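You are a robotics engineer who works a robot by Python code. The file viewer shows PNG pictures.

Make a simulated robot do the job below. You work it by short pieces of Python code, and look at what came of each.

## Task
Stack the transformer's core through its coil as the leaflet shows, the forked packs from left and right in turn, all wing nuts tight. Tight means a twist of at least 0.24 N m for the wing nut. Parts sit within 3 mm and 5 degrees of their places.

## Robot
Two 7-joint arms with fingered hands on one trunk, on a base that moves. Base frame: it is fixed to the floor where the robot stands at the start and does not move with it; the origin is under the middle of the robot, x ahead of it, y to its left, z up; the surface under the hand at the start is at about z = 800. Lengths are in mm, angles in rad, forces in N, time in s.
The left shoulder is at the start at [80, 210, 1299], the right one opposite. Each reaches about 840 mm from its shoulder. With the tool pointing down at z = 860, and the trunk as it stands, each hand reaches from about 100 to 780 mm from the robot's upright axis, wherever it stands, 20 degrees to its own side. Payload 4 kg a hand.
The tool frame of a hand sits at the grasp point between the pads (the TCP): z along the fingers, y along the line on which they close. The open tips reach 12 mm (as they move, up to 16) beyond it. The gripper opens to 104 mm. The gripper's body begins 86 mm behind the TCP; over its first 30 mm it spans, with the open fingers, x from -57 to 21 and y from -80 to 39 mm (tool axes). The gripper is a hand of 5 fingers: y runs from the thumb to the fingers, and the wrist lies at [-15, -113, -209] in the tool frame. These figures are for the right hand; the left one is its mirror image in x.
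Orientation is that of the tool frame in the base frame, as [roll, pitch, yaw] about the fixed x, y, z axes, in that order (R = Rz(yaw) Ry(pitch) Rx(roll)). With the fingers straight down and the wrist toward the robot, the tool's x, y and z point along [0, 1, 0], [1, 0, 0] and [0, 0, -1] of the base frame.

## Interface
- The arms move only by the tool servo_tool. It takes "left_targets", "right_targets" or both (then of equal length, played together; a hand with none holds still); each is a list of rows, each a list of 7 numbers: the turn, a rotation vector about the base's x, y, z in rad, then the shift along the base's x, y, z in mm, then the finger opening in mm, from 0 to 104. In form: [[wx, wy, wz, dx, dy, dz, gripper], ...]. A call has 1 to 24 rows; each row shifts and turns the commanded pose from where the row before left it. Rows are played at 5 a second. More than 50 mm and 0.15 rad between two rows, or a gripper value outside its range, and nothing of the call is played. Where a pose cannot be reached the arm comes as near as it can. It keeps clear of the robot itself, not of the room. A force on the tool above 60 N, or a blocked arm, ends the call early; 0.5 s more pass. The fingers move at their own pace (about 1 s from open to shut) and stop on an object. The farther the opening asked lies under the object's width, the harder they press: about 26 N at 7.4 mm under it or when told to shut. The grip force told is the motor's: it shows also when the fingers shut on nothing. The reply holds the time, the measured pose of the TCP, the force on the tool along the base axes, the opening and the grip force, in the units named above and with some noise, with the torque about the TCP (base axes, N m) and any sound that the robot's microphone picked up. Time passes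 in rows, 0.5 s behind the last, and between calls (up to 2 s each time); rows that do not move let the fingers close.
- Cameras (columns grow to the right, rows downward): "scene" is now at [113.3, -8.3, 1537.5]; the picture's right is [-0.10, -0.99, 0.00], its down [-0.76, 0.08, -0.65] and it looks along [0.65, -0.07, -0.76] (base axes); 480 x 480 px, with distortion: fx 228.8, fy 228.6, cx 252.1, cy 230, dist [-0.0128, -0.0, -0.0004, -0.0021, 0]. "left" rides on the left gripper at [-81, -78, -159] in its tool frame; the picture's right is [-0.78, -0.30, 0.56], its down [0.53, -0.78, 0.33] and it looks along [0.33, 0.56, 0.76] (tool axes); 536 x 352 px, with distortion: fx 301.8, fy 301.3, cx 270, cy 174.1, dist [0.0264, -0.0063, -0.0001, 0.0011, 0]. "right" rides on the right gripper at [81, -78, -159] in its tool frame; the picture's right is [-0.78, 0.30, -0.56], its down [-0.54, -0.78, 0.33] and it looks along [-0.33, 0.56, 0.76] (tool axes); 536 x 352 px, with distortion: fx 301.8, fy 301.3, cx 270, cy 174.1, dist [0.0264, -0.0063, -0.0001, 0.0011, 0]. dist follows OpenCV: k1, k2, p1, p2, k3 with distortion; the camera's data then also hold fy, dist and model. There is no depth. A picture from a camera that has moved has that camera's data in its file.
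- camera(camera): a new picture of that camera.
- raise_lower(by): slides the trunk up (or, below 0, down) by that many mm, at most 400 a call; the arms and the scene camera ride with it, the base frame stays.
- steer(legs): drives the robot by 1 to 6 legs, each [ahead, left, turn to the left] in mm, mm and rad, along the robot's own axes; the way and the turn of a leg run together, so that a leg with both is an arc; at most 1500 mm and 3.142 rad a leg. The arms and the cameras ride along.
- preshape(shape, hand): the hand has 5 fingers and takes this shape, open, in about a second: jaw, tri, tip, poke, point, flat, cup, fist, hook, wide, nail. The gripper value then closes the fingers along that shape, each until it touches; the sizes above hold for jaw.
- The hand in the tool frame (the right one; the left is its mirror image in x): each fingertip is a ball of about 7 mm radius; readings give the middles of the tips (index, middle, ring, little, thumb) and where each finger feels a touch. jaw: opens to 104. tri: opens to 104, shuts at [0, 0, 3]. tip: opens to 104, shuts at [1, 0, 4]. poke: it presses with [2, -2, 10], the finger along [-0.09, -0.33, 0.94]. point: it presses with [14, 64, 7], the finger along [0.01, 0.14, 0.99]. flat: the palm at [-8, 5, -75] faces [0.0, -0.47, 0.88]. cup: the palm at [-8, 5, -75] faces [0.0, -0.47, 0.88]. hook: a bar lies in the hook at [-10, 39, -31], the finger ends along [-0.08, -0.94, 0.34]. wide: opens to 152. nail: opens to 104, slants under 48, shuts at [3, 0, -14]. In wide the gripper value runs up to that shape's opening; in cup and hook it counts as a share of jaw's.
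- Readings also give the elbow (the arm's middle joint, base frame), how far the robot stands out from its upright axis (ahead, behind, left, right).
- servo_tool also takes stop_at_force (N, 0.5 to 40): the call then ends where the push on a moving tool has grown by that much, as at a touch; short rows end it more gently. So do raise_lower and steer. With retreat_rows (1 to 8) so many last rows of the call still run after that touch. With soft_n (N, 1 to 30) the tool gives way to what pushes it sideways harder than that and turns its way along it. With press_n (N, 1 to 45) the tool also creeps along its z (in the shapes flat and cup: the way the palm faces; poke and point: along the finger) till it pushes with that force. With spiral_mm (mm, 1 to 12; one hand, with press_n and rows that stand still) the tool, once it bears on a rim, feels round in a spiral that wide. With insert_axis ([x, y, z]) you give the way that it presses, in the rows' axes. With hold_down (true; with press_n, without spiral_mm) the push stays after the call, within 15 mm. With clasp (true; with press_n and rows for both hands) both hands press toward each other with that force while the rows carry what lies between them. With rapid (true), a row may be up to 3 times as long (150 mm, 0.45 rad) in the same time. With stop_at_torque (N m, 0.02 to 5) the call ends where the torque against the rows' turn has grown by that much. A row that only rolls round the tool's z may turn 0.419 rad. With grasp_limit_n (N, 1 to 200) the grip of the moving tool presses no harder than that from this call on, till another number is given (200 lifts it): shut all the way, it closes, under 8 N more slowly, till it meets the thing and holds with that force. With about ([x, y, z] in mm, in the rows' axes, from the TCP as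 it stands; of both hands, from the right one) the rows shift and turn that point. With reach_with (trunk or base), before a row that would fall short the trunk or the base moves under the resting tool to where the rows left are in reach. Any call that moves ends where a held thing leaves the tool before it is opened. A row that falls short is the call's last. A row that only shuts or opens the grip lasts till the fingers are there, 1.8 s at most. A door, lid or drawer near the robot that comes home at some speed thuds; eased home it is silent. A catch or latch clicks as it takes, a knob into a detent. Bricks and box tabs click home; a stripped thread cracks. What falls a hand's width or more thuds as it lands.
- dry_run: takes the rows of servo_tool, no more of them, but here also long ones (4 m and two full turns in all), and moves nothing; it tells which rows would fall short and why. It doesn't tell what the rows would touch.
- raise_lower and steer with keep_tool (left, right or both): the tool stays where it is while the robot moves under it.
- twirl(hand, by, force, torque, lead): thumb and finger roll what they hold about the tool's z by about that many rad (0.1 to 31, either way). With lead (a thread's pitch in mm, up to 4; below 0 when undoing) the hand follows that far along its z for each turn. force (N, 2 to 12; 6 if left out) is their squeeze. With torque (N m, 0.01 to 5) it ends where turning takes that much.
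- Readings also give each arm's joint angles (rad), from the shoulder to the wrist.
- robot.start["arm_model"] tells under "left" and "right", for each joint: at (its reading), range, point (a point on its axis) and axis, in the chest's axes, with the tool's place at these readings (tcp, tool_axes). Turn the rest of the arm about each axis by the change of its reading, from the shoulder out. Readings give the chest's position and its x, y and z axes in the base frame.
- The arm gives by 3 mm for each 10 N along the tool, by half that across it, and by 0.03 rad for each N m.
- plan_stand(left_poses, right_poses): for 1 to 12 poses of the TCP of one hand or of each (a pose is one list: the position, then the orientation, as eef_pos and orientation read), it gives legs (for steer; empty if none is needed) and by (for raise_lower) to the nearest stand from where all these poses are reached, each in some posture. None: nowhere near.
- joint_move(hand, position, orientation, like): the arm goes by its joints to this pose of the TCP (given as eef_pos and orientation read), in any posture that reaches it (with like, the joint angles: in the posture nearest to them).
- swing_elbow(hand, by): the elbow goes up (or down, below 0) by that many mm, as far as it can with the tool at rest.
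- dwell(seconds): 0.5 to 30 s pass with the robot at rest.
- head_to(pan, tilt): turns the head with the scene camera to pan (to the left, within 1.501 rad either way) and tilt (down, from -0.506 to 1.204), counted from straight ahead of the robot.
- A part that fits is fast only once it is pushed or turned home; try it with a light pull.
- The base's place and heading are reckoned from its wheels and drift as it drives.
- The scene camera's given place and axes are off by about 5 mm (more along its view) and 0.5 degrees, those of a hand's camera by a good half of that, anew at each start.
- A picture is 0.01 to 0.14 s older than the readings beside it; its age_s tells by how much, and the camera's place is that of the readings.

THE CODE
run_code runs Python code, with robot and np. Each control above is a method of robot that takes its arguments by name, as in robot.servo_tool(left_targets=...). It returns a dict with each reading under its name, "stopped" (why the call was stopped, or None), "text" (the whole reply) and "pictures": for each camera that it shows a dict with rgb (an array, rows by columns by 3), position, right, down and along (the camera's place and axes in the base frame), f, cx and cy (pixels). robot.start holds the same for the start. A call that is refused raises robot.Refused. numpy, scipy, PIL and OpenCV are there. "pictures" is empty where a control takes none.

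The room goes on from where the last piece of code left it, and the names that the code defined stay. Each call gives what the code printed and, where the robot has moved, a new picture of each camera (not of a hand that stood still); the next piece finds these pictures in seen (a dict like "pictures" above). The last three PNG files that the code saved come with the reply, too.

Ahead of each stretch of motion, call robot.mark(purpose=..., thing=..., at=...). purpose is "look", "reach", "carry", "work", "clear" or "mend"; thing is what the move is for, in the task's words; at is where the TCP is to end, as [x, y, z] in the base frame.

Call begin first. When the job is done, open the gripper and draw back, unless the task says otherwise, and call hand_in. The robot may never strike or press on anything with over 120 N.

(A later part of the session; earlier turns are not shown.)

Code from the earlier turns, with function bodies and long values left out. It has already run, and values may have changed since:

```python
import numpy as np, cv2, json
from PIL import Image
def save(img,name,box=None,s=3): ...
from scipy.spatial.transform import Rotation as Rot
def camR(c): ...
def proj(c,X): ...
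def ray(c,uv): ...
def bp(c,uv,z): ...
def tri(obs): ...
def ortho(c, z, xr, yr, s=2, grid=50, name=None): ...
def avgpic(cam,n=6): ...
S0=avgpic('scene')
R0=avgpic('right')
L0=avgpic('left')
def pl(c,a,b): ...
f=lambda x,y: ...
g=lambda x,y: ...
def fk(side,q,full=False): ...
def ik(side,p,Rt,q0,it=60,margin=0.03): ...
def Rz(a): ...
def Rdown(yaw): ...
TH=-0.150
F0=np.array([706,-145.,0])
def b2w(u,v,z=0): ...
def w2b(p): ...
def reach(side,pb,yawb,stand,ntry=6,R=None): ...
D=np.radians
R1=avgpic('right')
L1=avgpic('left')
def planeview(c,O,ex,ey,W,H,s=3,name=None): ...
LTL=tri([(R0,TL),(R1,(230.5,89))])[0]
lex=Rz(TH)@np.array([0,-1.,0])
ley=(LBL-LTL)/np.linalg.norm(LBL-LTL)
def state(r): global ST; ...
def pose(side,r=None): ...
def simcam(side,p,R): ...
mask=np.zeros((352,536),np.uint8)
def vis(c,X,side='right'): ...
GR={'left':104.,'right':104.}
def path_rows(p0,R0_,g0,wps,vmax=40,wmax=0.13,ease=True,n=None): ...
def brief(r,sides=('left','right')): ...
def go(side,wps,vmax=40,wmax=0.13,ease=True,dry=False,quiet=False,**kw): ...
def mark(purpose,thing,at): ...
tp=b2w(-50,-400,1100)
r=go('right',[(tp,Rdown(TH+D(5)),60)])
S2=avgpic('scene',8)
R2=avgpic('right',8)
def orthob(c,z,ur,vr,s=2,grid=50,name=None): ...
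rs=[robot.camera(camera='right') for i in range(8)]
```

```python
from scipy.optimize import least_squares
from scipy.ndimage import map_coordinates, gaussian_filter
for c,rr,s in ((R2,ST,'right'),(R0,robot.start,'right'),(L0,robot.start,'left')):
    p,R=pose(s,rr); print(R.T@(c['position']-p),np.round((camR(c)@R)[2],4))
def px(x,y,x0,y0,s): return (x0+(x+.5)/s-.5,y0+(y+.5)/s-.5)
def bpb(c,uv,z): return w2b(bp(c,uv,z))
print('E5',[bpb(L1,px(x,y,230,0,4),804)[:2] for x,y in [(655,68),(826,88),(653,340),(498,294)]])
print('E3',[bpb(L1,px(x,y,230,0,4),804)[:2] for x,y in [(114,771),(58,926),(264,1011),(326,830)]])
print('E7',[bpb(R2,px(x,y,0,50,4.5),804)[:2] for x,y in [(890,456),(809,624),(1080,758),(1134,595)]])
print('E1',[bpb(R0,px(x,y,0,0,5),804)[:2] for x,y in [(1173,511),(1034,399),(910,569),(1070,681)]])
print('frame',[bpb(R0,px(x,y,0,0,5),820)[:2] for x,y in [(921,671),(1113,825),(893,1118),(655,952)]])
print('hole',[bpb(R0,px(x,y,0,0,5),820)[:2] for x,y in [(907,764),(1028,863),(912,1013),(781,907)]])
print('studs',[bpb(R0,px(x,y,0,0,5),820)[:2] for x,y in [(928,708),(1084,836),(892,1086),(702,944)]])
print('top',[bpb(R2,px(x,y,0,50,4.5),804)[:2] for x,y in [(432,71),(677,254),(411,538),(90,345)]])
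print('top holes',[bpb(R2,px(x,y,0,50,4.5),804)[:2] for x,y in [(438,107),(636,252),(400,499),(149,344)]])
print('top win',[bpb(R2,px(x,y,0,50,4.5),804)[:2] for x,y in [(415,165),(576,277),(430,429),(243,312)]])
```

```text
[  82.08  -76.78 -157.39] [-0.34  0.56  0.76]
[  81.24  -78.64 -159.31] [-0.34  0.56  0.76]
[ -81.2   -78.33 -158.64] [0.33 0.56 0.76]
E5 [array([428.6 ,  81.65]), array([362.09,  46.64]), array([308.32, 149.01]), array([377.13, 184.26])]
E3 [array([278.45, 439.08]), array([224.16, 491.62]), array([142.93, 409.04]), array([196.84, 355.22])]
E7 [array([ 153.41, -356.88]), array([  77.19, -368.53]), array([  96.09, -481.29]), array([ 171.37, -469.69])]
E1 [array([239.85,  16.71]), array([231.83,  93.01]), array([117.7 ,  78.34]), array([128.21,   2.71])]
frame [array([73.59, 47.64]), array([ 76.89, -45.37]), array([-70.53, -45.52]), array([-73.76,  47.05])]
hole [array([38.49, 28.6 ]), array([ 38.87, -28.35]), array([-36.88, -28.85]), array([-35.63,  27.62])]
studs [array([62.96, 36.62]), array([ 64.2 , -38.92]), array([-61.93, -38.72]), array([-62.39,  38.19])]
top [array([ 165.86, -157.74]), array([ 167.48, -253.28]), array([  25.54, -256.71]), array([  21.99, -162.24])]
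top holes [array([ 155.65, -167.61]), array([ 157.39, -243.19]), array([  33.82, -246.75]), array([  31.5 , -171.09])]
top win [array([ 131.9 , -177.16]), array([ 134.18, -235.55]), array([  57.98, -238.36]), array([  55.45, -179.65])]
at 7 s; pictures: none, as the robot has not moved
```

```python
open('/workdir/runs/start0/vis.py','w').write('''
import numpy as np, cv2
from scipy.spatial.transform import Rotation as Rot
from scipy.ndimage import map_coordinates, gaussian_filter
''')
def loop(pts,z): return [((*pts[i],z),(*pts[(i+1)%len(pts)],z)) for i in range(len(pts))]
def rect(a,b,z,cx=0,cy=0): return loop([(cx-a,cy-b),(cx+a,cy-b),(cx+a,cy+b),(cx-a,cy+b)],z)
SH=dict(a=19.,t=4.5,fx=73.5,fy=47.,hx=38.,hy=28.5,fz=20.,px=90.,py=85.,pz=5.,cx=27.5,cy=37.,ch=75.,wy=20.,w0=20.,w1=56.,ty=47.5,tx=72.,tz=4.,thx=38.,thy=29.,zt=800.)
# local frames. E: origin at the middle of the spine's inner edge, underside; +x toward the leg tips
def Eout(a): return [(-a,-3*a),(3*a,-3*a),(3*a,-2*a),(0,-2*a),(0,-a),(3*a,-a),(3*a,a),(0,a),(0,2*a),(3*a,2*a),(3*a,3*a),(-a,3*a)]
def edges(kind,S):
    a=S['a']
    if kind=='E': return loop(Eout(a),S['t'])
    if kind=='I': return rect(3*a,a/2,S['t'])
    if kind=='F': return rect(S['fx'],S['fy'],S['fz'])+[(q,p) for p,q in rect(S['hx'],S['hy'],S['fz'])]
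    if kind=='P': return rect(S['px'],S['py'],S['pz'])
    if kind=='T':
        e=rect(S['tx'],S['ty'],S['tz']); return [e[1],e[3]]+[(q,p) for p,q in rect(S['thx'],S['thy'],S['tz'])]
def samp(kind,S,step=4):
    E_=np.array(edges(kind,S),float); E0=np.array(edges(kind,SH0),float)
    P=[];T=[]
    for e,e0 in zip(E_,E0):
        L=np.linalg.norm(e0[1]-e0[0]); n=max(2,int(L/step)); t=np.linspace(3.5/L,1-3.5/L,n)
        P.append(e[0]+t[:,None]*(e[1]-e[0])); T.append(np.tile((e0[1]-e0[0])/L,(n,1)))
    return np.concatenate(P),np.concatenate(T)
SH0=dict(SH)
def objT(o,S):  # o=(u,v,dz,yaw,rx,ry) bench coords
    R=Rz(TH)@Rz(o[3])@Rot.from_rotvec([o[4],o[5],0]).as_matrix()
    return R,b2w(o[0],o[1],S['zt']+o[2])
def corr(c,m,b=None,e=None):
    c=dict(c); M=camR(c); p=np.array(c['position'],float)
    m=np.array(m,float)
    if e is not None: m=m+e
    p=p+M.T@m[:3]; M=Rot.from_rotvec(m[3:]).as_matrix()@M
    if b is not None:
        Q=Rz(b[2]); p=F0+Q@(p-F0)+np.array([b[0],b[1],0]); M=M@Q.T
    c['position']=p; c['right'],c['down'],c['along']=M; return c
def feat(c,kind):
    im=c['rgb'].astype(float)
    if kind in 'FT': f=im[...,2]-0.3*im[...,0]
    elif kind=='E': f=im[...,2]
    else: f=im[...,2]-0.75*im[...,0]
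    return f
def handmask(c,cam):
    if cam=='scene': return np.zeros((480,480),np.uint8)
    m=cv2.dilate(mask,np.ones((9,9),np.uint8))
    return m if cam=='right' else m[:,::-1]
def measure(c,f,P,T,rad,msk=None,thr=2.0,pol=True):
    uv=proj(c,P); t=proj(c,P+T*0.5)-uv; t/=np.linalg.norm(t,axis=1,keepdims=True)+1e-9
    n=np.c_[-t[:,1],t[:,0]]   # outward for ccw loops seen from above
    H,W=f.shape
    ok=(uv[:,0]>rad+1)&(uv[:,0]<W-rad-2)&(uv[:,1]>rad+1)&(uv[:,1]<H-rad-2)
    if msk is not None:
        i=np.where(ok)[0]; ok[i]=msk[np.round(uv[i,1]).astype(int),np.round(uv[i,0]).astype(int)]==0
    s=np.arange(-rad-.5,rad+.51,0.125)
    prof=0
    for dt in (-.7,0,.7):
        q=uv[:,None]+s[None,:,None]*n[:,None]+dt*t[:,None]
        prof=prof+map_coordinates(f,[np.clip(q[...,1],0,H-1),np.clip(q[...,0],0,W-1)],order=3,mode='nearest',prefilter=True)/3
    g=prof[:,:-8]-prof[:,8:]; sc=s[4:-4]
    if not pol: g=np.abs(g)
    k=np.argmax(g,1); gm=g[np.arange(len(k)),k]
    ok&=(gm>thr)&(k>0)&(k<len(sc)-1)
    return np.where(ok)[0],uv+sc[k][:,None]*n,n,gm
def draw(c,segs,name,box=None,s=3,col=(0,255,0),pts=None):
    img=c['rgb']; x0=y0=0
    if box is not None: x0,y0,x1,y1=box; img=img[y0:y1,x0:x1]
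    im=np.ascontiguousarray(cv2.resize(img,None,fx=s,fy=s,interpolation=cv2.INTER_CUBIC))
    for a,b in segs:
        q=proj(c,np.linspace(a,b,6))
        if q.min()<-5000: continue
        q=((q-[x0,y0]+.5)*s-.5)*16
        cv2.polylines(im,[np.round(q).astype(np.int32)],False,col,1,cv2.LINE_AA,4)
    if pts is not None:
        for q in proj(c,np.array(pts)):
            q=((q-[x0,y0]+.5)*s-.5); cv2.circle(im,(int(round(q[0])),int(round(q[1]))),3,(255,0,255),1)
    if name: Image.fromarray(im).save(name)
    return im
def osegs(kind,o,S=None):
    S=S or SH; R,t=objT(o,S); return [(R@np.array(a)+t,R@np.array(b)+t) for a,b in edges(kind,S)]
OBJ={'E1':('E',[174,66,0,D(-82.5),0,0]),'E2':('E',[44,276,4,D(-6),0,-.2]),'E3':('E',[197,438,0,D(-44.5),0,0]),'E4':('E',[357,395,0,D(91),0,0]),
 'E5':('E',[352,106,0,D(27.5),0,0]),'E6':('E',[-136,-172,4,D(-1),-.09,0]),'E7':('E',[105,-422,0,D(9),0,0]),
 'I1':('I',[7,156,0,D(20),0,0]),'I2':('I',[-108,388,0,D(90),0,0]),'I3':('I',[70,495,5,D(57),0,-.1]),'I4':('I',[330,266,0,D(14),0,0]),'I5':('I',[335,535,0,D(-15),0,0]),
 'I6':('I',[67,-302,0,D(0),0,0]),'I7':('I',[22,-408,0,D(-75),0,0]),'F':('F',[-7,7,0,0,0,0]),'T':('T',[86,-208,0,0,0,0])}
def allsegs(): return [s for k,(kind,o) in OBJ.items() for s in osegs(kind,o)]
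draw(S2,allsegs(),'s.png',(60,210,430,410),4); draw(L1,allsegs(),'l.png',None,2.6); draw(corr(L0,np.zeros(6),[-7,7,0]),allsegs(),'r.png',(180,0,536,230),4);
```

```text
at 7 s; pictures: s.png, l.png, r.png
```

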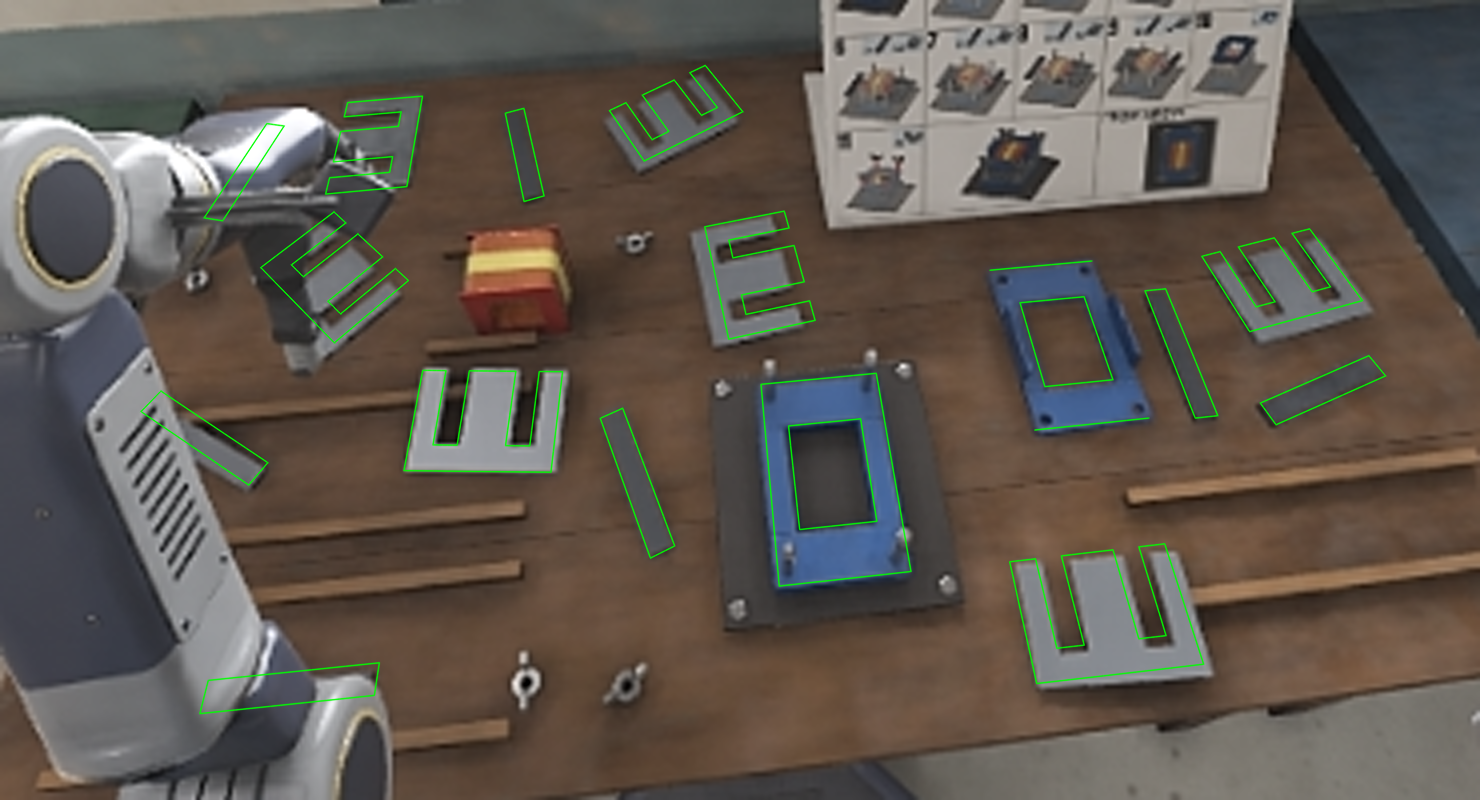

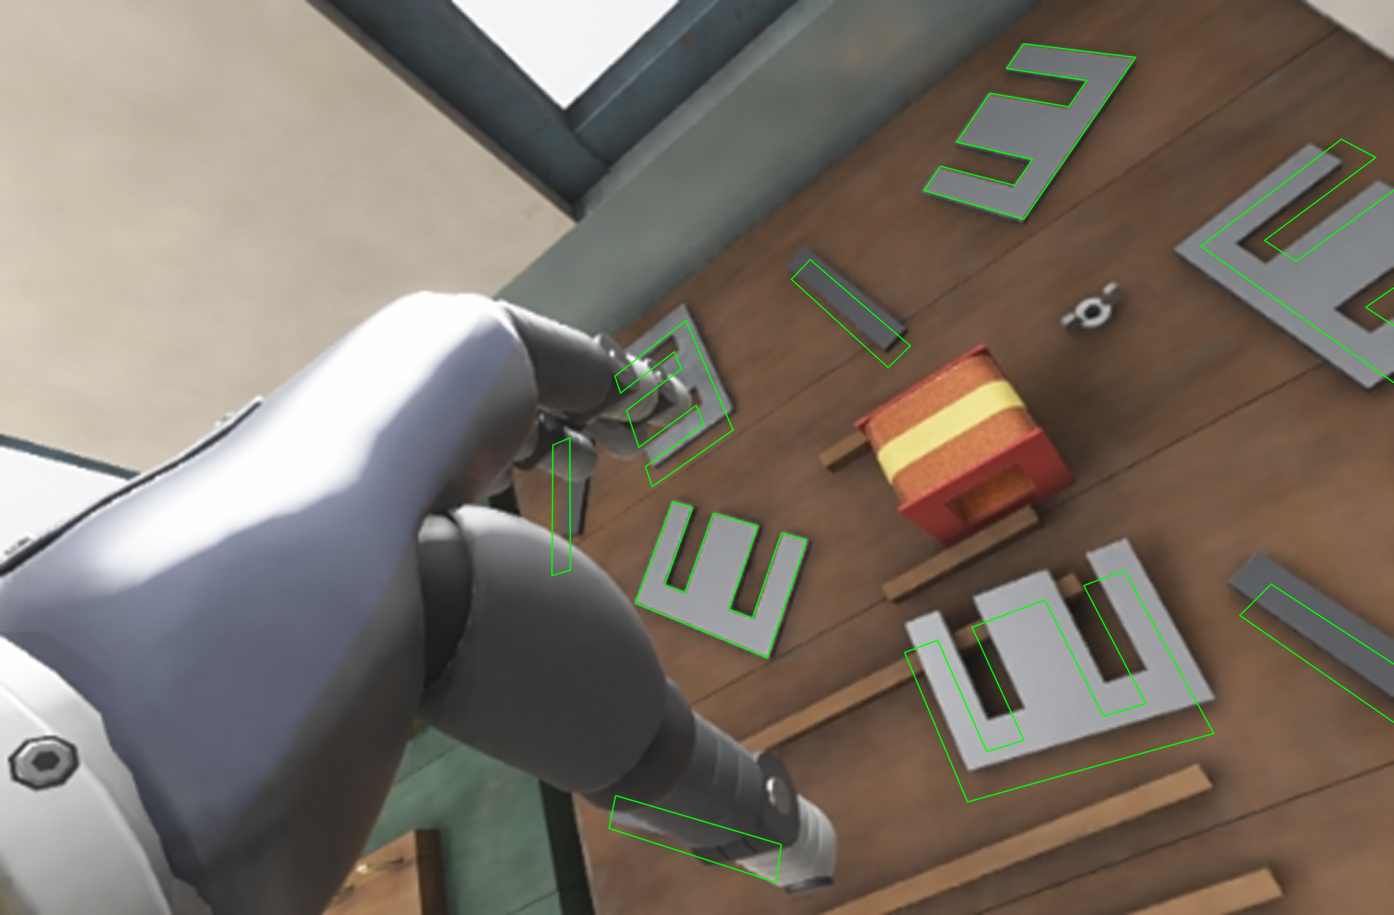

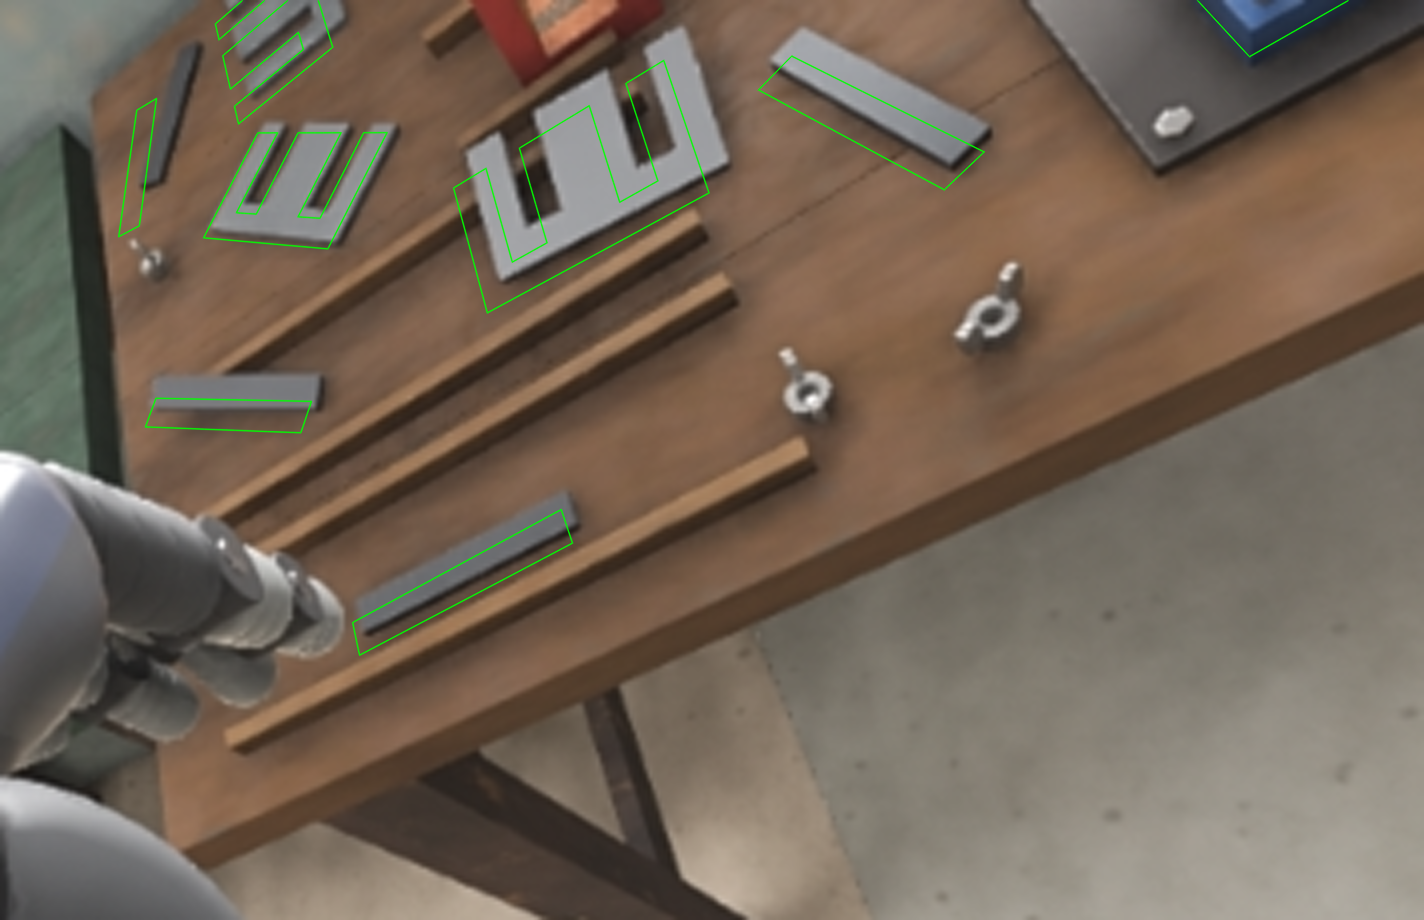

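```python
def wpts(kind,o,S=None,step=4):
    S=S or SH; P,T=samp(kind,S,step); R,t=objT(o,S); return P@R.T+t,T@R.T
def coarse(c,f,kind,o,msk,rng_=16,yaws=(-4,-2,0,2,4),st=1.5):
    gy,gx=np.gradient(gaussian_filter(f,0.8)); H,W=f.shape; best=(-1e9,None)
    du=np.arange(-rng_,rng_+.1,st); dd=np.array([[a,b,0] for a in du for b in du])@Rz(TH).T
    for y in yaws:
        o2=np.array(o,float); o2[3]+=D(y); P,T=wpts(kind,o2)
        uv0=proj(c,P); t=proj(c,P+T*.5)-uv0; t/=np.linalg.norm(t,axis=1,keepdims=True)+1e-9; n=np.c_[-t[:,1],t[:,0]]
        uv=proj(c,P[None]+dd[:,None]); x=np.clip(uv[...,0],0,W-1); yv=np.clip(uv[...,1],0,H-1)
        ok=(x==uv[...,0])&(yv==uv[...,1])&(msk[np.round(yv).astype(int),np.round(x).astype(int)]==0)
        g=-(map_coordinates(gx,[yv,x],order=1)*n[:,0]+map_coordinates(gy,[yv,x],order=1)*n[:,1])
        sc=(np.clip(g,-5,12)*ok).sum(1); k=sc.argmax()
        if sc[k]>best[0]:
            o3=o2.copy(); o3[:2]+=(Rz(-TH)@dd[k])[:2]; best=(sc[k],o3)
    return best[1]
def getmeas(c,f,kind,o,msk,rad,S=None):
    P,T=wpts(kind,o,S); i,m,n,g=measure(c,f,P,T,rad,msk); return i,m[i],n[i]
def fit1(c,cam,kind,o,free=(0,1,3),co=True,msk=None,rads=(2.5,1.5,1.2),rng_=16,verbose=False,S=None):
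    f=feat(c,kind); msk=handmask(c,cam) if msk is None else msk
    o=coarse(c,f,kind,o,msk,rng_) if co else np.array(o,float); free=list(free)
    for rad in rads:
        i,m,n=getmeas(c,f,kind,o,msk,rad,S)
        def res(x):
            o2=o.copy(); o2[free]=x
            return ((proj(c,wpts(kind,o2,S)[0][i])-m)*n).sum(1)
        sol=least_squares(res,o[free],loss='cauchy',f_scale=0.3,x_scale=[1 if k<3 else .01 for k in free]); o[free]=sol.x
    if verbose: print('fit',kind,o[:3],np.degrees(o[3:]),'n',len(i),'med',np.median(np.abs(sol.fun)).round(2))
    return o,(i,m,n),np.median(np.abs(sol.fun))
# handedness check of the normal
P,T=wpts('E',OBJ['E5'][1]); uv=proj(L1,P); t=proj(L1,P+T)-uv; print('outward?',np.c_[-t[:,1],t[:,0]][0]@(uv[0]-uv.mean(0)))
VIEWS=[dict(c=S0,cam='scene',st=0,objs='E1 E2 E3 E4 E5 E6 I1 I2 I3 I4 I5 F T'.split()),
 dict(c=R0,cam='right',st=0,objs='E1 E2 E5 E6 I1 F T'.split()),
 dict(c=L0,cam='left',st=0,objs='E2 E3 I1 I2 I3 I5'.split()),
 dict(c=S2,cam='scene',st=1,objs='E1 E2 E5 E6 E7 I1 I4 I6 I7 F T'.split()),
 dict(c=L1,cam='left',st=1,objs='E1 E2 E3 E4 E5 I1 I4'.split()),
 dict(c=R1,cam='right',st=1,objs='E1 E5'.split()),
 dict(c=R2,cam='right',st=1,objs='E7 I6 I7 T'.split())]
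for V in VIEWS:
    V['m']={}
    for k in V['objs']:
        kind,o=OBJ[k]
        o2,mm,e=fit1(V['c'],V['cam'],kind,o,free=(0,1,3),rng_=22)
        V['m'][k]=mm; print(V['cam'],V['st'],k,o2[:2],np.degrees(o2[3]).round(1),len(mm[0]),e.round(2))
```

```text
outward? 19.98992843890281
scene 0 E1 [169.46  66.64] -82.9 147 0.17
scene 0 E2 [ 49.32 261.55] -6.8 147 0.17
scene 0 E3 [188.77 428.84] -45.0 147 0.07
scene 0 E4 [361.33 378.96] 89.9 146 0.08
scene 0 E5 [338.36  96.21] 27.2 147 0.06
scene 0 E6 [-138.38 -183.34] -1.7 145 0.17
scene 0 I1 [ 11.85 145.85] 18.9 64 0.07
scene 0 I2 [-104.91  382.59] 88.3 64 0.19
scene 0 I3 [ 72.16 483.86] 58.6 64 0.16
scene 0 I4 [323.81 250.57] 15.3 64 0.08
scene 0 I5 [319.31 512.59] -24.9 49 0.17
scene 0 F [-5.05 -0.7 ] 0.1 173 0.22
scene 0 T [  83.1 -219. ] 0.1 109 0.11
right 0 E1 [176.53  66.86] -82.4 146 0.17
right 0 E2 [ 54.64 260.2 ] -6.7 147 0.31
right 0 E5 [346.19  96.89] 26.9 147 0.16
right 0 E6 [-131.51 -179.2 ] -4.1 80 0.17
right 0 I1 [ 17.73 144.55] 18.7 64 0.06
right 0 F [ 0.98 -0.08] -0.6 181 0.32
right 0 T [  91.   -216.09] 0.9 104 0.19
left 0 E2 [ 64.16 258.  ] -7.7 133 0.39
left 0 E3 [207.42 425.97] -45.3 147 0.18
left 0 I1 [ 25.36 142.  ] 18.3 64 0.06
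left 0 I2 [-90.5  377.11] 88.6 61 0.16
left 0 I3 [ 87.95 479.08] 58.1 59 0.22
numpy/_core/fromnumeric.py:3860: RuntimeWarning: Mean of empty slice.
  return _methods._mean(a, axis=axis, dtype=dtype,
numpy/_core/_methods.py:144: RuntimeWarning: invalid value encountered in scalar divide
  ret = ret.dtype.type(ret / rcount)
left 0 I5 [1833.82 -212.03] -25.2 0 nan
scene 1 E1 [168.94  78.63] -81.8 147 0.08
scene 1 E2 [ 43.85 273.03] -5.6 147 0.26
scene 1 E5 [339.69 111.  ] 27.4 147 0.07
scene 1 E6 [-140.92 -174.84] -3.2 147 0.35
scene 1 E7 [  94.04 -426.59] 9.0 147 0.07
scene 1 I1 [  8.61 156.52] 19.1 64 0.07
scene 1 I4 [331.49 268.13] 14.9 64 0.06
scene 1 I6 [  66.87 -302.  ] 0.3 64 0.08
scene 1 I7 [  23.13 -406.76] -74.5 64 0.13
scene 1 F [-8.27  9.45] 0.4 180 0.29
scene 1 T [  84.83 -208.82] 1.5 111 0.3
left 1 E1 [181.16  75.39] -82.0 98 0.07
left 1 E2 [ 56.35 267.59] -6.0 141 0.29
left 1 E3 [196.89 437.44] -44.7 143 0.19
left 1 E4 [373.64 390.1 ] 91.9 71 0.09
left 1 E5 [351.73 106.89] 27.3 147 0.17
left 1 I1 [ 21.51 152.72] 19.0 33 0.07
left 1 I4 [342.76 263.54] 15.0 64 0.06
right 1 E1 [179.21  75.25] -81.5 128 0.06
right 1 E5 [348.54 107.82] 27.8 147 0.07
right 1 E7 [ 105.21 -421.7 ] 9.1 147 0.06
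right 1 I6 [  76.79 -298.98] 0.5 64 0.06
right 1 I7 [  34.94 -402.34] -73.7 64 0.16
right 1 T [  94.62 -207.15] 1.6 112 0.19
at 7 s; pictures: none, as the robot has not moved
```

```python
VIEWS[2]['objs'].remove('I5'); del VIEWS[2]['m']['I5']
OBJ['I5']=('I',[328,525,0,D(-25),0,0])
MNT={'scene':np.zeros(6),'left':np.zeros(6),'right':np.zeros(6)}
STAND={0:np.zeros(3),1:np.zeros(3)}; REFST=1
TILT={'E2','E6','I3'}
for V in VIEWS: V['e']=np.zeros(6)
def cview(V): return corr(V['c'],MNT[V['cam']],STAND[V['st']],V['e'])
def bundle(shfree,views=None,prior={},verbose=True):
    views=views or VIEWS
    ent=[] # (container,key,index,sigma,mean)
    for cam in MNT:
        sp,sr=(5,.009) if cam=='scene' else (3,.005)
        for i in range(6): ent.append((MNT[cam],i,sp if i<3 else sr,0.))
    for s in STAND:
        if s!=REFST:
            for i in range(3): ent.append((STAND[s],i,20 if i<2 else .03,0.))
    for V in views:
        for i in range(6): ent.append((V['e'],i,0.6 if i<3 else .0012,0.))
    used=sorted({k for V in views for k in V['m']})
    for k in used:
        OBJ[k]=(OBJ[k][0],np.array(OBJ[k][1],float))
        for i in ((0,1,2,3,4,5) if k in TILT else (0,1,3)): ent.append((OBJ[k][1],i,100 if i<3 else 1.,OBJ[k][1][i]))
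    for k in shfree: ent.append((SH,k,*(prior.get(k,(20,SH[k])))))
    x0=np.array([e[0][e[1]] for e in ent]); sg=np.array([e[2] for e in ent]); mu=np.array([e[3] for e in ent])
    def res(x,split=False):
        for e,v in zip(ent,x): e[0][e[1]]=v
        W={k:wpts(*OBJ[k])[0] for k in used}; out=[]
        for V in views:
            c=cview(V)
            for k,(i,m,n) in V['m'].items():
                out.append(((proj(c,W[k][i])-m)*n).sum(1))
            for k,(X,uv) in V.get('pts',{}).items():
                out.append(3*(proj(c,X())-uv).ravel())
        if split: return out
        r=np.concatenate(out); r=np.sign(r)*0.3*np.sqrt(np.log1p((r/0.3)**2))
        return np.r_[r/0.5,(x-mu)/sg]
    sol=least_squares(res,x0,x_scale=np.minimum(sg,np.where(sg==1.,.01,3)),max_nfev=30); res(sol.x)
    cov=np.linalg.inv(sol.jac.T@sol.jac); sd=np.sqrt(np.diag(cov))
    if verbose:
        for cam in MNT: print(cam,MNT[cam][:3],np.degrees(MNT[cam][3:]))
        print('sd',sd[:18].reshape(3,6)[:,:3].ravel())
        print({s:(v[:2],np.degrees(v[2]).round(2)) for s,v in STAND.items()})
        print({k:(round(SH[k],2),round(s_,2)) for k,s_ in zip(shfree,sd[len(sd)-len(shfree):])})
        out=res(sol.x,True); j=0
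        for V in views:
            s=''
            for k in list(V['m'])+list(V.get('pts',{})): s+=' %s %.2f'%(k,np.median(np.abs(out[j]))); j+=1
            print(V['cam'],V['st'],V['e'][:3],s)
def remeasure(rad=1.3,views=None):
    for V in views or VIEWS:
        c=cview(V)
        for k in V['objs']:
            kind,o=OBJ[k]; V['m'][k]=getmeas(c,feat(c,kind),kind,o,V.get('mask',handmask(c,V['cam'])),rad)
import time; t0=time.time()
shf=['a','zt','fx','fy','hx','hy','fz','tx','thx','thy']
bundle(shf,verbose=False); remeasure(1.5); bundle(shf)
for k,(kind,o) in OBJ.items(): print(k,np.array(o[:3]),np.degrees(o[3:]))
print(time.time()-t0)
```

```text
scene [ 1.24  2.28 11.89] [-0.56 -0.    0.09]
left [-0.38  2.06 -0.88] [ 0.18 -0.17  0.12]
right [ 2.06 -0.84 -2.86] [ 0.18  0.03 -0.14]
sd [2.16 2.12 2.19 2.04 2.06 2.   2.   1.99 1.98]
{0: (array([2.97, 8.19]), np.float64(0.74)), 1: (array([0., 0.]), np.float64(0.0))}
{'a': (np.float64(19.04), np.float64(0.05)), 'zt': (np.float64(802.39), np.float64(2.35)), 'fx': (np.float64(72.39), np.float64(0.25)), 'fy': (np.float64(47.66), np.float64(0.17)), 'hx': (np.float64(37.95), np.float64(0.19)), 'hy': (np.float64(28.56), np.float64(0.15)), 'fz': (np.float64(23.34), np.float64(0.83)), 'tx': (np.float64(72.2), np.float64(0.2)), 'thx': (np.float64(38.68), np.float64(0.16)), 'thy': (np.float64(29.54), np.float64(0.12))}
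scene 0 [ 0.03  0.23 -0.12]  E1 0.13 E2 0.12 E3 0.11 E4 0.13 E5 0.12 E6 0.12 I1 0.12 I2 0.13 I3 0.07 I4 0.12 I5 0.13 F 0.13 T 0.12
right 0 [ 0.19 -0.23  0.54]  E1 0.12 E2 0.11 E5 0.12 E6 0.03 I1 0.11 F 0.01 T 0.10
left 0 [0.03 0.4  0.07]  E2 0.11 E3 0.11 I1 0.01 I2 0.12 I3 0.03
scene 1 [-0.01 -0.2   0.29]  E1 0.12 E2 0.12 E5 0.00 E6 0.12 E7 0.01 I1 0.12 I4 0.12 I6 0.13 I7 0.13 F 0.12 T 0.13
left 1 [-0.05 -0.31 -0.11]  E1 0.01 E2 0.02 E3 0.06 E4 0.12 E5 0.01 I1 0.08 I4 0.11
right 1 [-0.48  0.21 -0.21]  E1 0.01 E5 0.12
right 1 [ 0.38 -0.01 -0.45]  E7 0.02 I6 0.02 I7 0.13 T 0.01
E1 [177.32  76.08   0.  ] [-81.77   0.     0.  ]
E2 [ 52.82 267.28   5.56] [ -5.92   1.25 -12.93]
E3 [191.76 435.96   0.  ] [-44.43   0.     0.  ]
E4 [366.44 389.38   0.  ] [91.85  0.    0.  ]
E5 [346.83 108.05   0.  ] [27.53  0.    0.  ]
E6 [-128.93 -172.78    7.55] [-3.45 -8.44 -0.67]
E7 [ 104.33 -423.07    0.  ] [8.87 0.   0.  ]
I1 [ 18.1  152.47   0.  ] [19.28  0.    0.  ]
I2 [-101.    384.19    0.  ] [89.55  0.    0.  ]
I3 [ 69.69 485.19  11.23] [ 59.53 -10.28  -7.48]
I4 [337.73 263.8    0.  ] [15.19  0.    0.  ]
I5 [321.56 521.61   0.  ] [-23.6   0.    0. ]
I6 [  76.49 -299.89    0.  ] [0.22 0.   0.  ]
I7 [  34.   -403.33    0.  ] [-74.04   0.     0.  ]
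F [0.69 7.47 0.  ] [0.5 0.  0. ]
T [  94.75 -207.96    0.  ] [1.38 0.   0.  ]
26.28678035736084
at 7 s; pictures: none, as the robot has not moved
```

```python
def measure(c,f,P,T,rad,msk=None,thr=2.0,pol=True):
    uv=proj(c,P); t=proj(c,P+T*0.5)-uv; t/=np.linalg.norm(t,axis=1,keepdims=True)+1e-9
    n=np.c_[-t[:,1],t[:,0]]
    H,W=f.shape
    ok=(uv[:,0]>rad+1)&(uv[:,0]<W-rad-2)&(uv[:,1]>rad+1)&(uv[:,1]<H-rad-2)
    if msk is not None:
        i=np.where(ok)[0]; ok[i]=msk[np.round(uv[i,1]).astype(int),np.round(uv[i,0]).astype(int)]==0
    s=np.arange(-rad-.5,rad+.51,0.125)
    q=uv[None,:,None]+s[None,None,:,None]*n[None,:,None]+np.array([-.7,0,.7])[:,None,None,None]*t[None,:,None]
    prof=map_coordinates(f,[np.clip(q[...,1],0,H-1),np.clip(q[...,0],0,W-1)],order=3,mode='nearest').mean(0)
    g=prof[:,:-8]-prof[:,8:]; sc=s[4:-4]
    if not pol: g=np.abs(g)
    k=np.argmax(g,1); ar=np.arange(len(k)); gm=g[ar,k]
    ok&=(gm>thr)&(k>0)&(k<len(sc)-1)
    kk=np.clip(k,1,len(sc)-2); a,b,c_=g[ar,kk-1],g[ar,kk],g[ar,kk+1]
    d=np.clip(0.5*(a-c_)/(a-2*b+c_-1e-9),-.5,.5)*0.125
    return np.where(ok)[0],uv+(sc[k]+d)[:,None]*n,n,gm
cS0,cR0,cL0,cS2,cL1,cR1,cR2=[cview(V) for V in VIEWS]
a0=lambda x,y:px(x,y,0,0,5); a1=lambda x,y:px(x,y,230,0,4)
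for nm,p,q in [('TL',(572,12),(464,786)),('TR',(752,177),(684,661)),('BR',(700,312),(734,740)),('wTL',(605,90),(532,776)),('wTR',(698,178),(649,714)),('wBR',(675,255),(675,756)),('wBL',(586,170),(567,808)),('farTR',(848,120),(594,532))]:
    X,e=tri([(cR0,a0(*p)),(cL1,a1(*q))]); print(nm,w2b(X),e)
a2=lambda x,y:px(x,y,60,210,4)
for nm,p,q in [('FL',(984,634),(770,366)),('FR',(1150,781),(871,356)),('NR',(952,1044),(903,536)),('NL',(748,883),(789,549))]:
    X,e=tri([(cR0,a0(*p)),(cS2,a2(*q))]); print(nm,w2b(X),e)
print('stud feet',[bpb(cR0,a0(x,y),825.7)[:2] for x,y in [(928,708),(1084,836),(892,1086),(702,944)]])
save(R0['rgb'],'r.png',(95,110,245,255),9); save(L1['rgb'],'l.png',(310,95,450,225),10); save(L0['rgb'],'s.png',(360,55,450,115),14)
```

```text
TL [145.14 281.98 881.27] [array([-0.2,  0. ]), array([ 0.1, -0.2])]
TR [143.75 208.14 884.  ] [array([-0.3,  0. ]), array([ 0.1, -0.4])]
BR [144.17 208.62 806.37] [array([0. , 0.1]), array([-0.,  0.])]
wTL [144.06 264.54 864.51] [array([-0.2,  0. ]), array([ 0.1, -0.3])]
wTR [142.58 224.72 865.44] [array([-0.2,  0. ]), array([ 0.1, -0.3])]
wBR [144.75 225.89 820.29] [array([-0.7, -0. ]), array([ 0.3, -0.9])]
wBL [145.64 265.39 822.  ] [array([-0.2,  0. ]), array([ 0.1, -0.3])]
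farTR [198.15 208.05 882.54] [array([-0.5,  0.1]), array([ 0.1, -0.7])]
FL [ 61.34  45.68 886.23] [array([0.1, 0.1]), array([-0.1,  0. ])]
FR [ 63.56 -30.18 882.73] [array([-0.1, -0. ]), array([ 0.1, -0. ])]
NR [-61.46 -30.87 883.09] [array([-0.3, -0.1]), array([ 0.2, -0.1])]
NL [-63.46  45.01 888.08] [array([0.1, 0.1]), array([-0.1,  0. ])]
stud feet [array([62.02, 44.64]), array([ 63.98, -30.46]), array([-61.38, -31.52]), array([-62.58,  44.97])]
at 7 s; pictures: r.png, l.png, s.png
```

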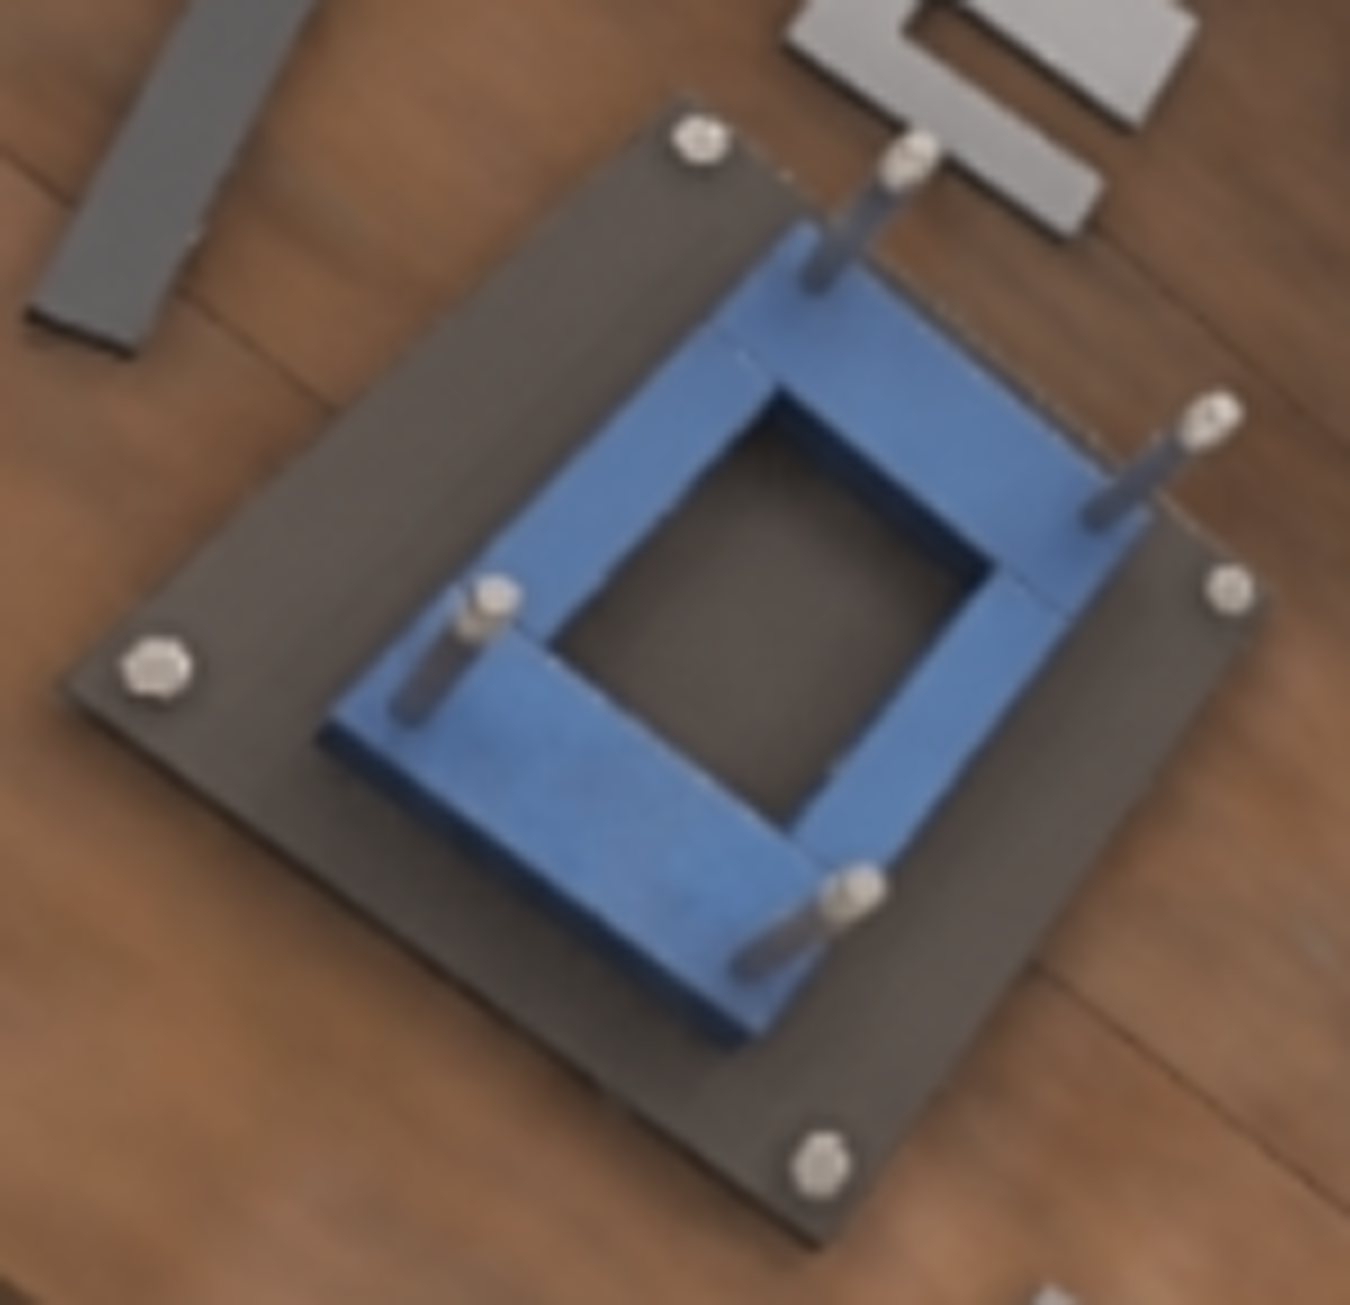

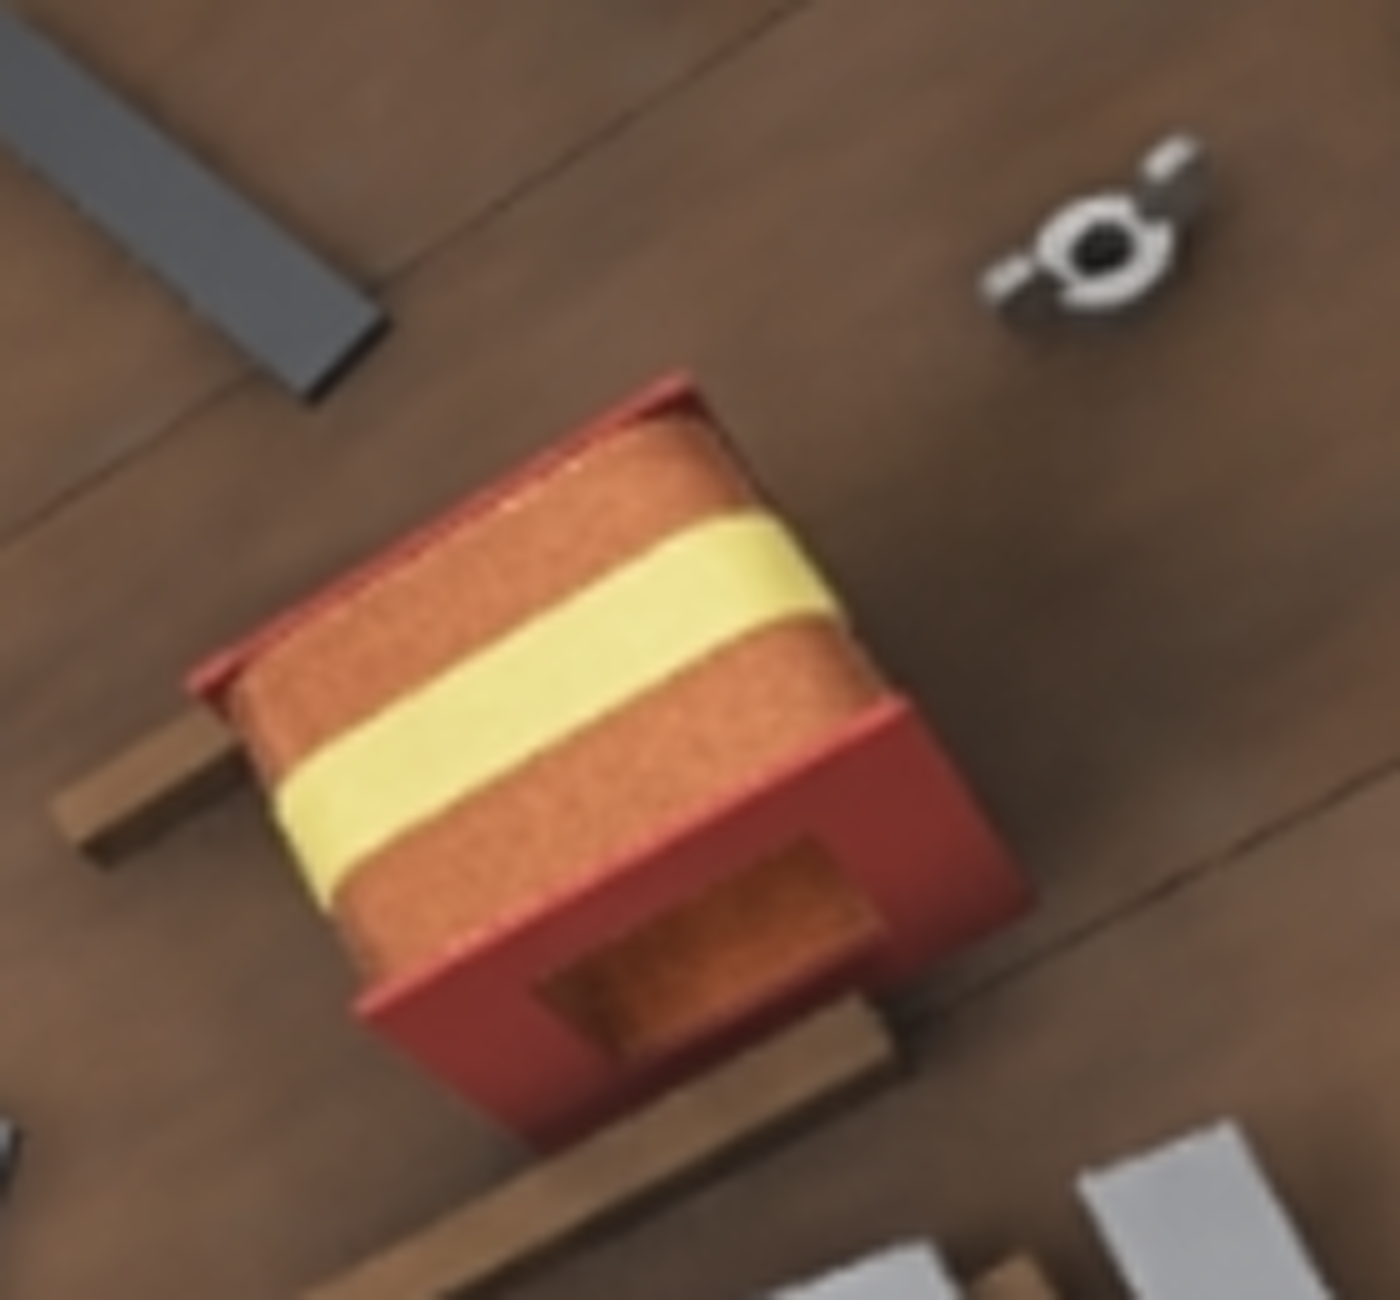

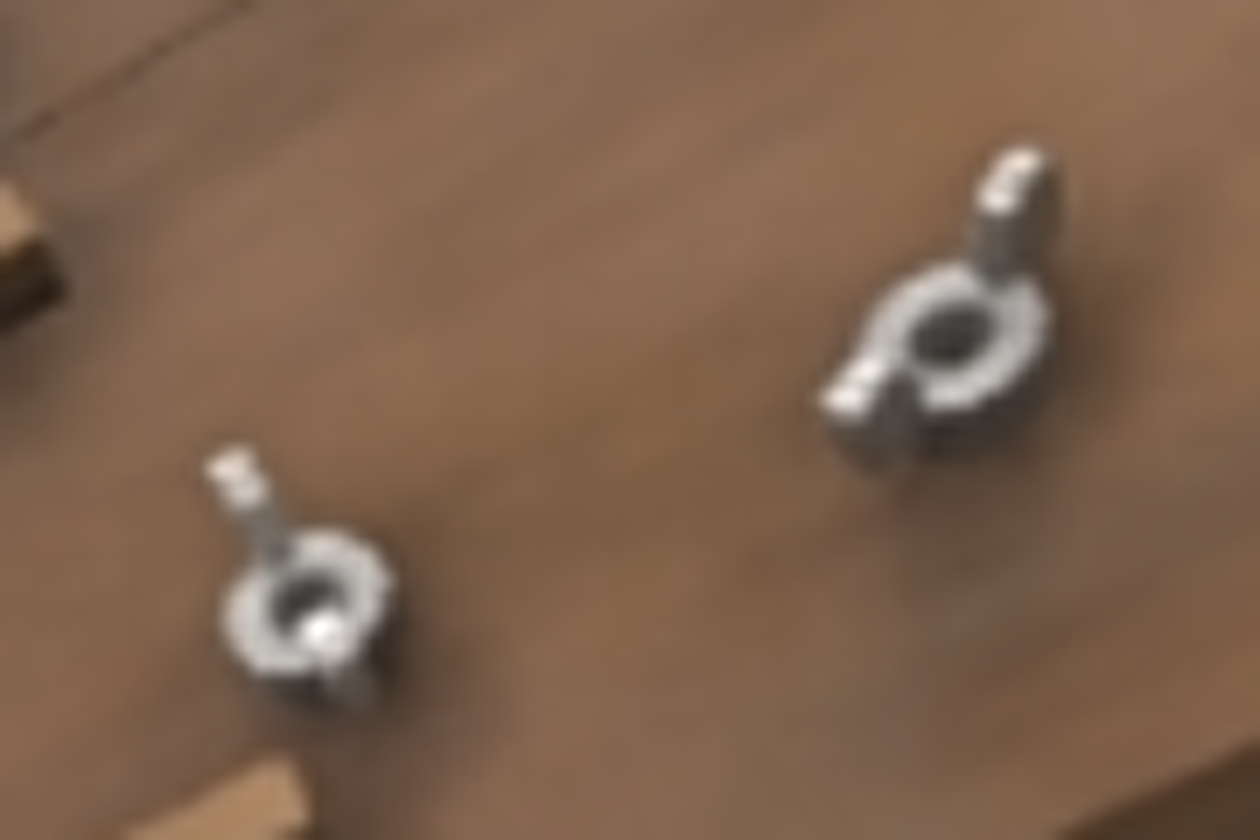

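```python
mark('reach','the first straight pack',pose('right')[0])
r=state(robot.preshape(shape='nail',hand='right')); print(r['text'])
GR['right']=r['right_gripper_width']
save(robot.camera(camera='right')['pictures']['right']['rgb'],'r.png',None,2.6)
```

```text
clock: 7.6
left_eef_pos: [815.8, 134.8, 1073.8]
left_orientation: [-3.141, -0.001, 1.43]
left_ft_force: [0.4, 0.1, 0.5]
left_moment: [-0.03, 0.02, 0.01]
left_gripper_width: 103.6
left_gripper_force: 0.0
left_shape: jaw
left_fingertips: [[-6.6, 58.0, 4.0], [11.6, 59.3, 3.9], [27.9, 60.1, 0.2], [43.0, 57.4, -19.6], [0.1, -59.0, 1.4]]
left_joint angles: [0.0, 0.342, 0.066, 2.283, 0.021, -1.981, -0.054]
left_elbow: [572.0, 173.3, 1010.7]
right_eef_pos: [595.8, -533.0, 1099.0]
right_orientation: [3.138, 0.0, 1.51]
right_ft_force: [-0.4, 0.9, 0.6]
right_moment: [0.01, 0.05, 0.01]
right_gripper_width: 100.7
right_gripper_force: 0.0
right_shape: nail
right_fingertips: [[-0.2, 54.6, 3.3], [-9.2, -4.0, -46.3], [-25.2, -6.7, -54.3], [-36.0, -8.3, -58.2], [0.2, -59.1, 1.7]]
right_joint angles: [1.738, 0.719, -0.574, 1.92, 1.127, -1.953, -0.548]
right_elbow: [367.4, -402.7, 1061.0]
trunk travel left (down, up): [-674.0, 166.0]
robot x, y, heading: [384.8, -10.0, -0.141]
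stands out: [483.0, 270.0, 273.0, 558.0]
chest position: [384.2, -13.8, 1301.1]
chest axes: [[0.9901, -0.1405, -0.0014], [0.1405, 0.9901, 0.0009], [0.0012, -0.0011, 1.0]]
head pan, tilt: [-0.105, 0.86]
at 8 s; pictures: scene, right, r.png
```

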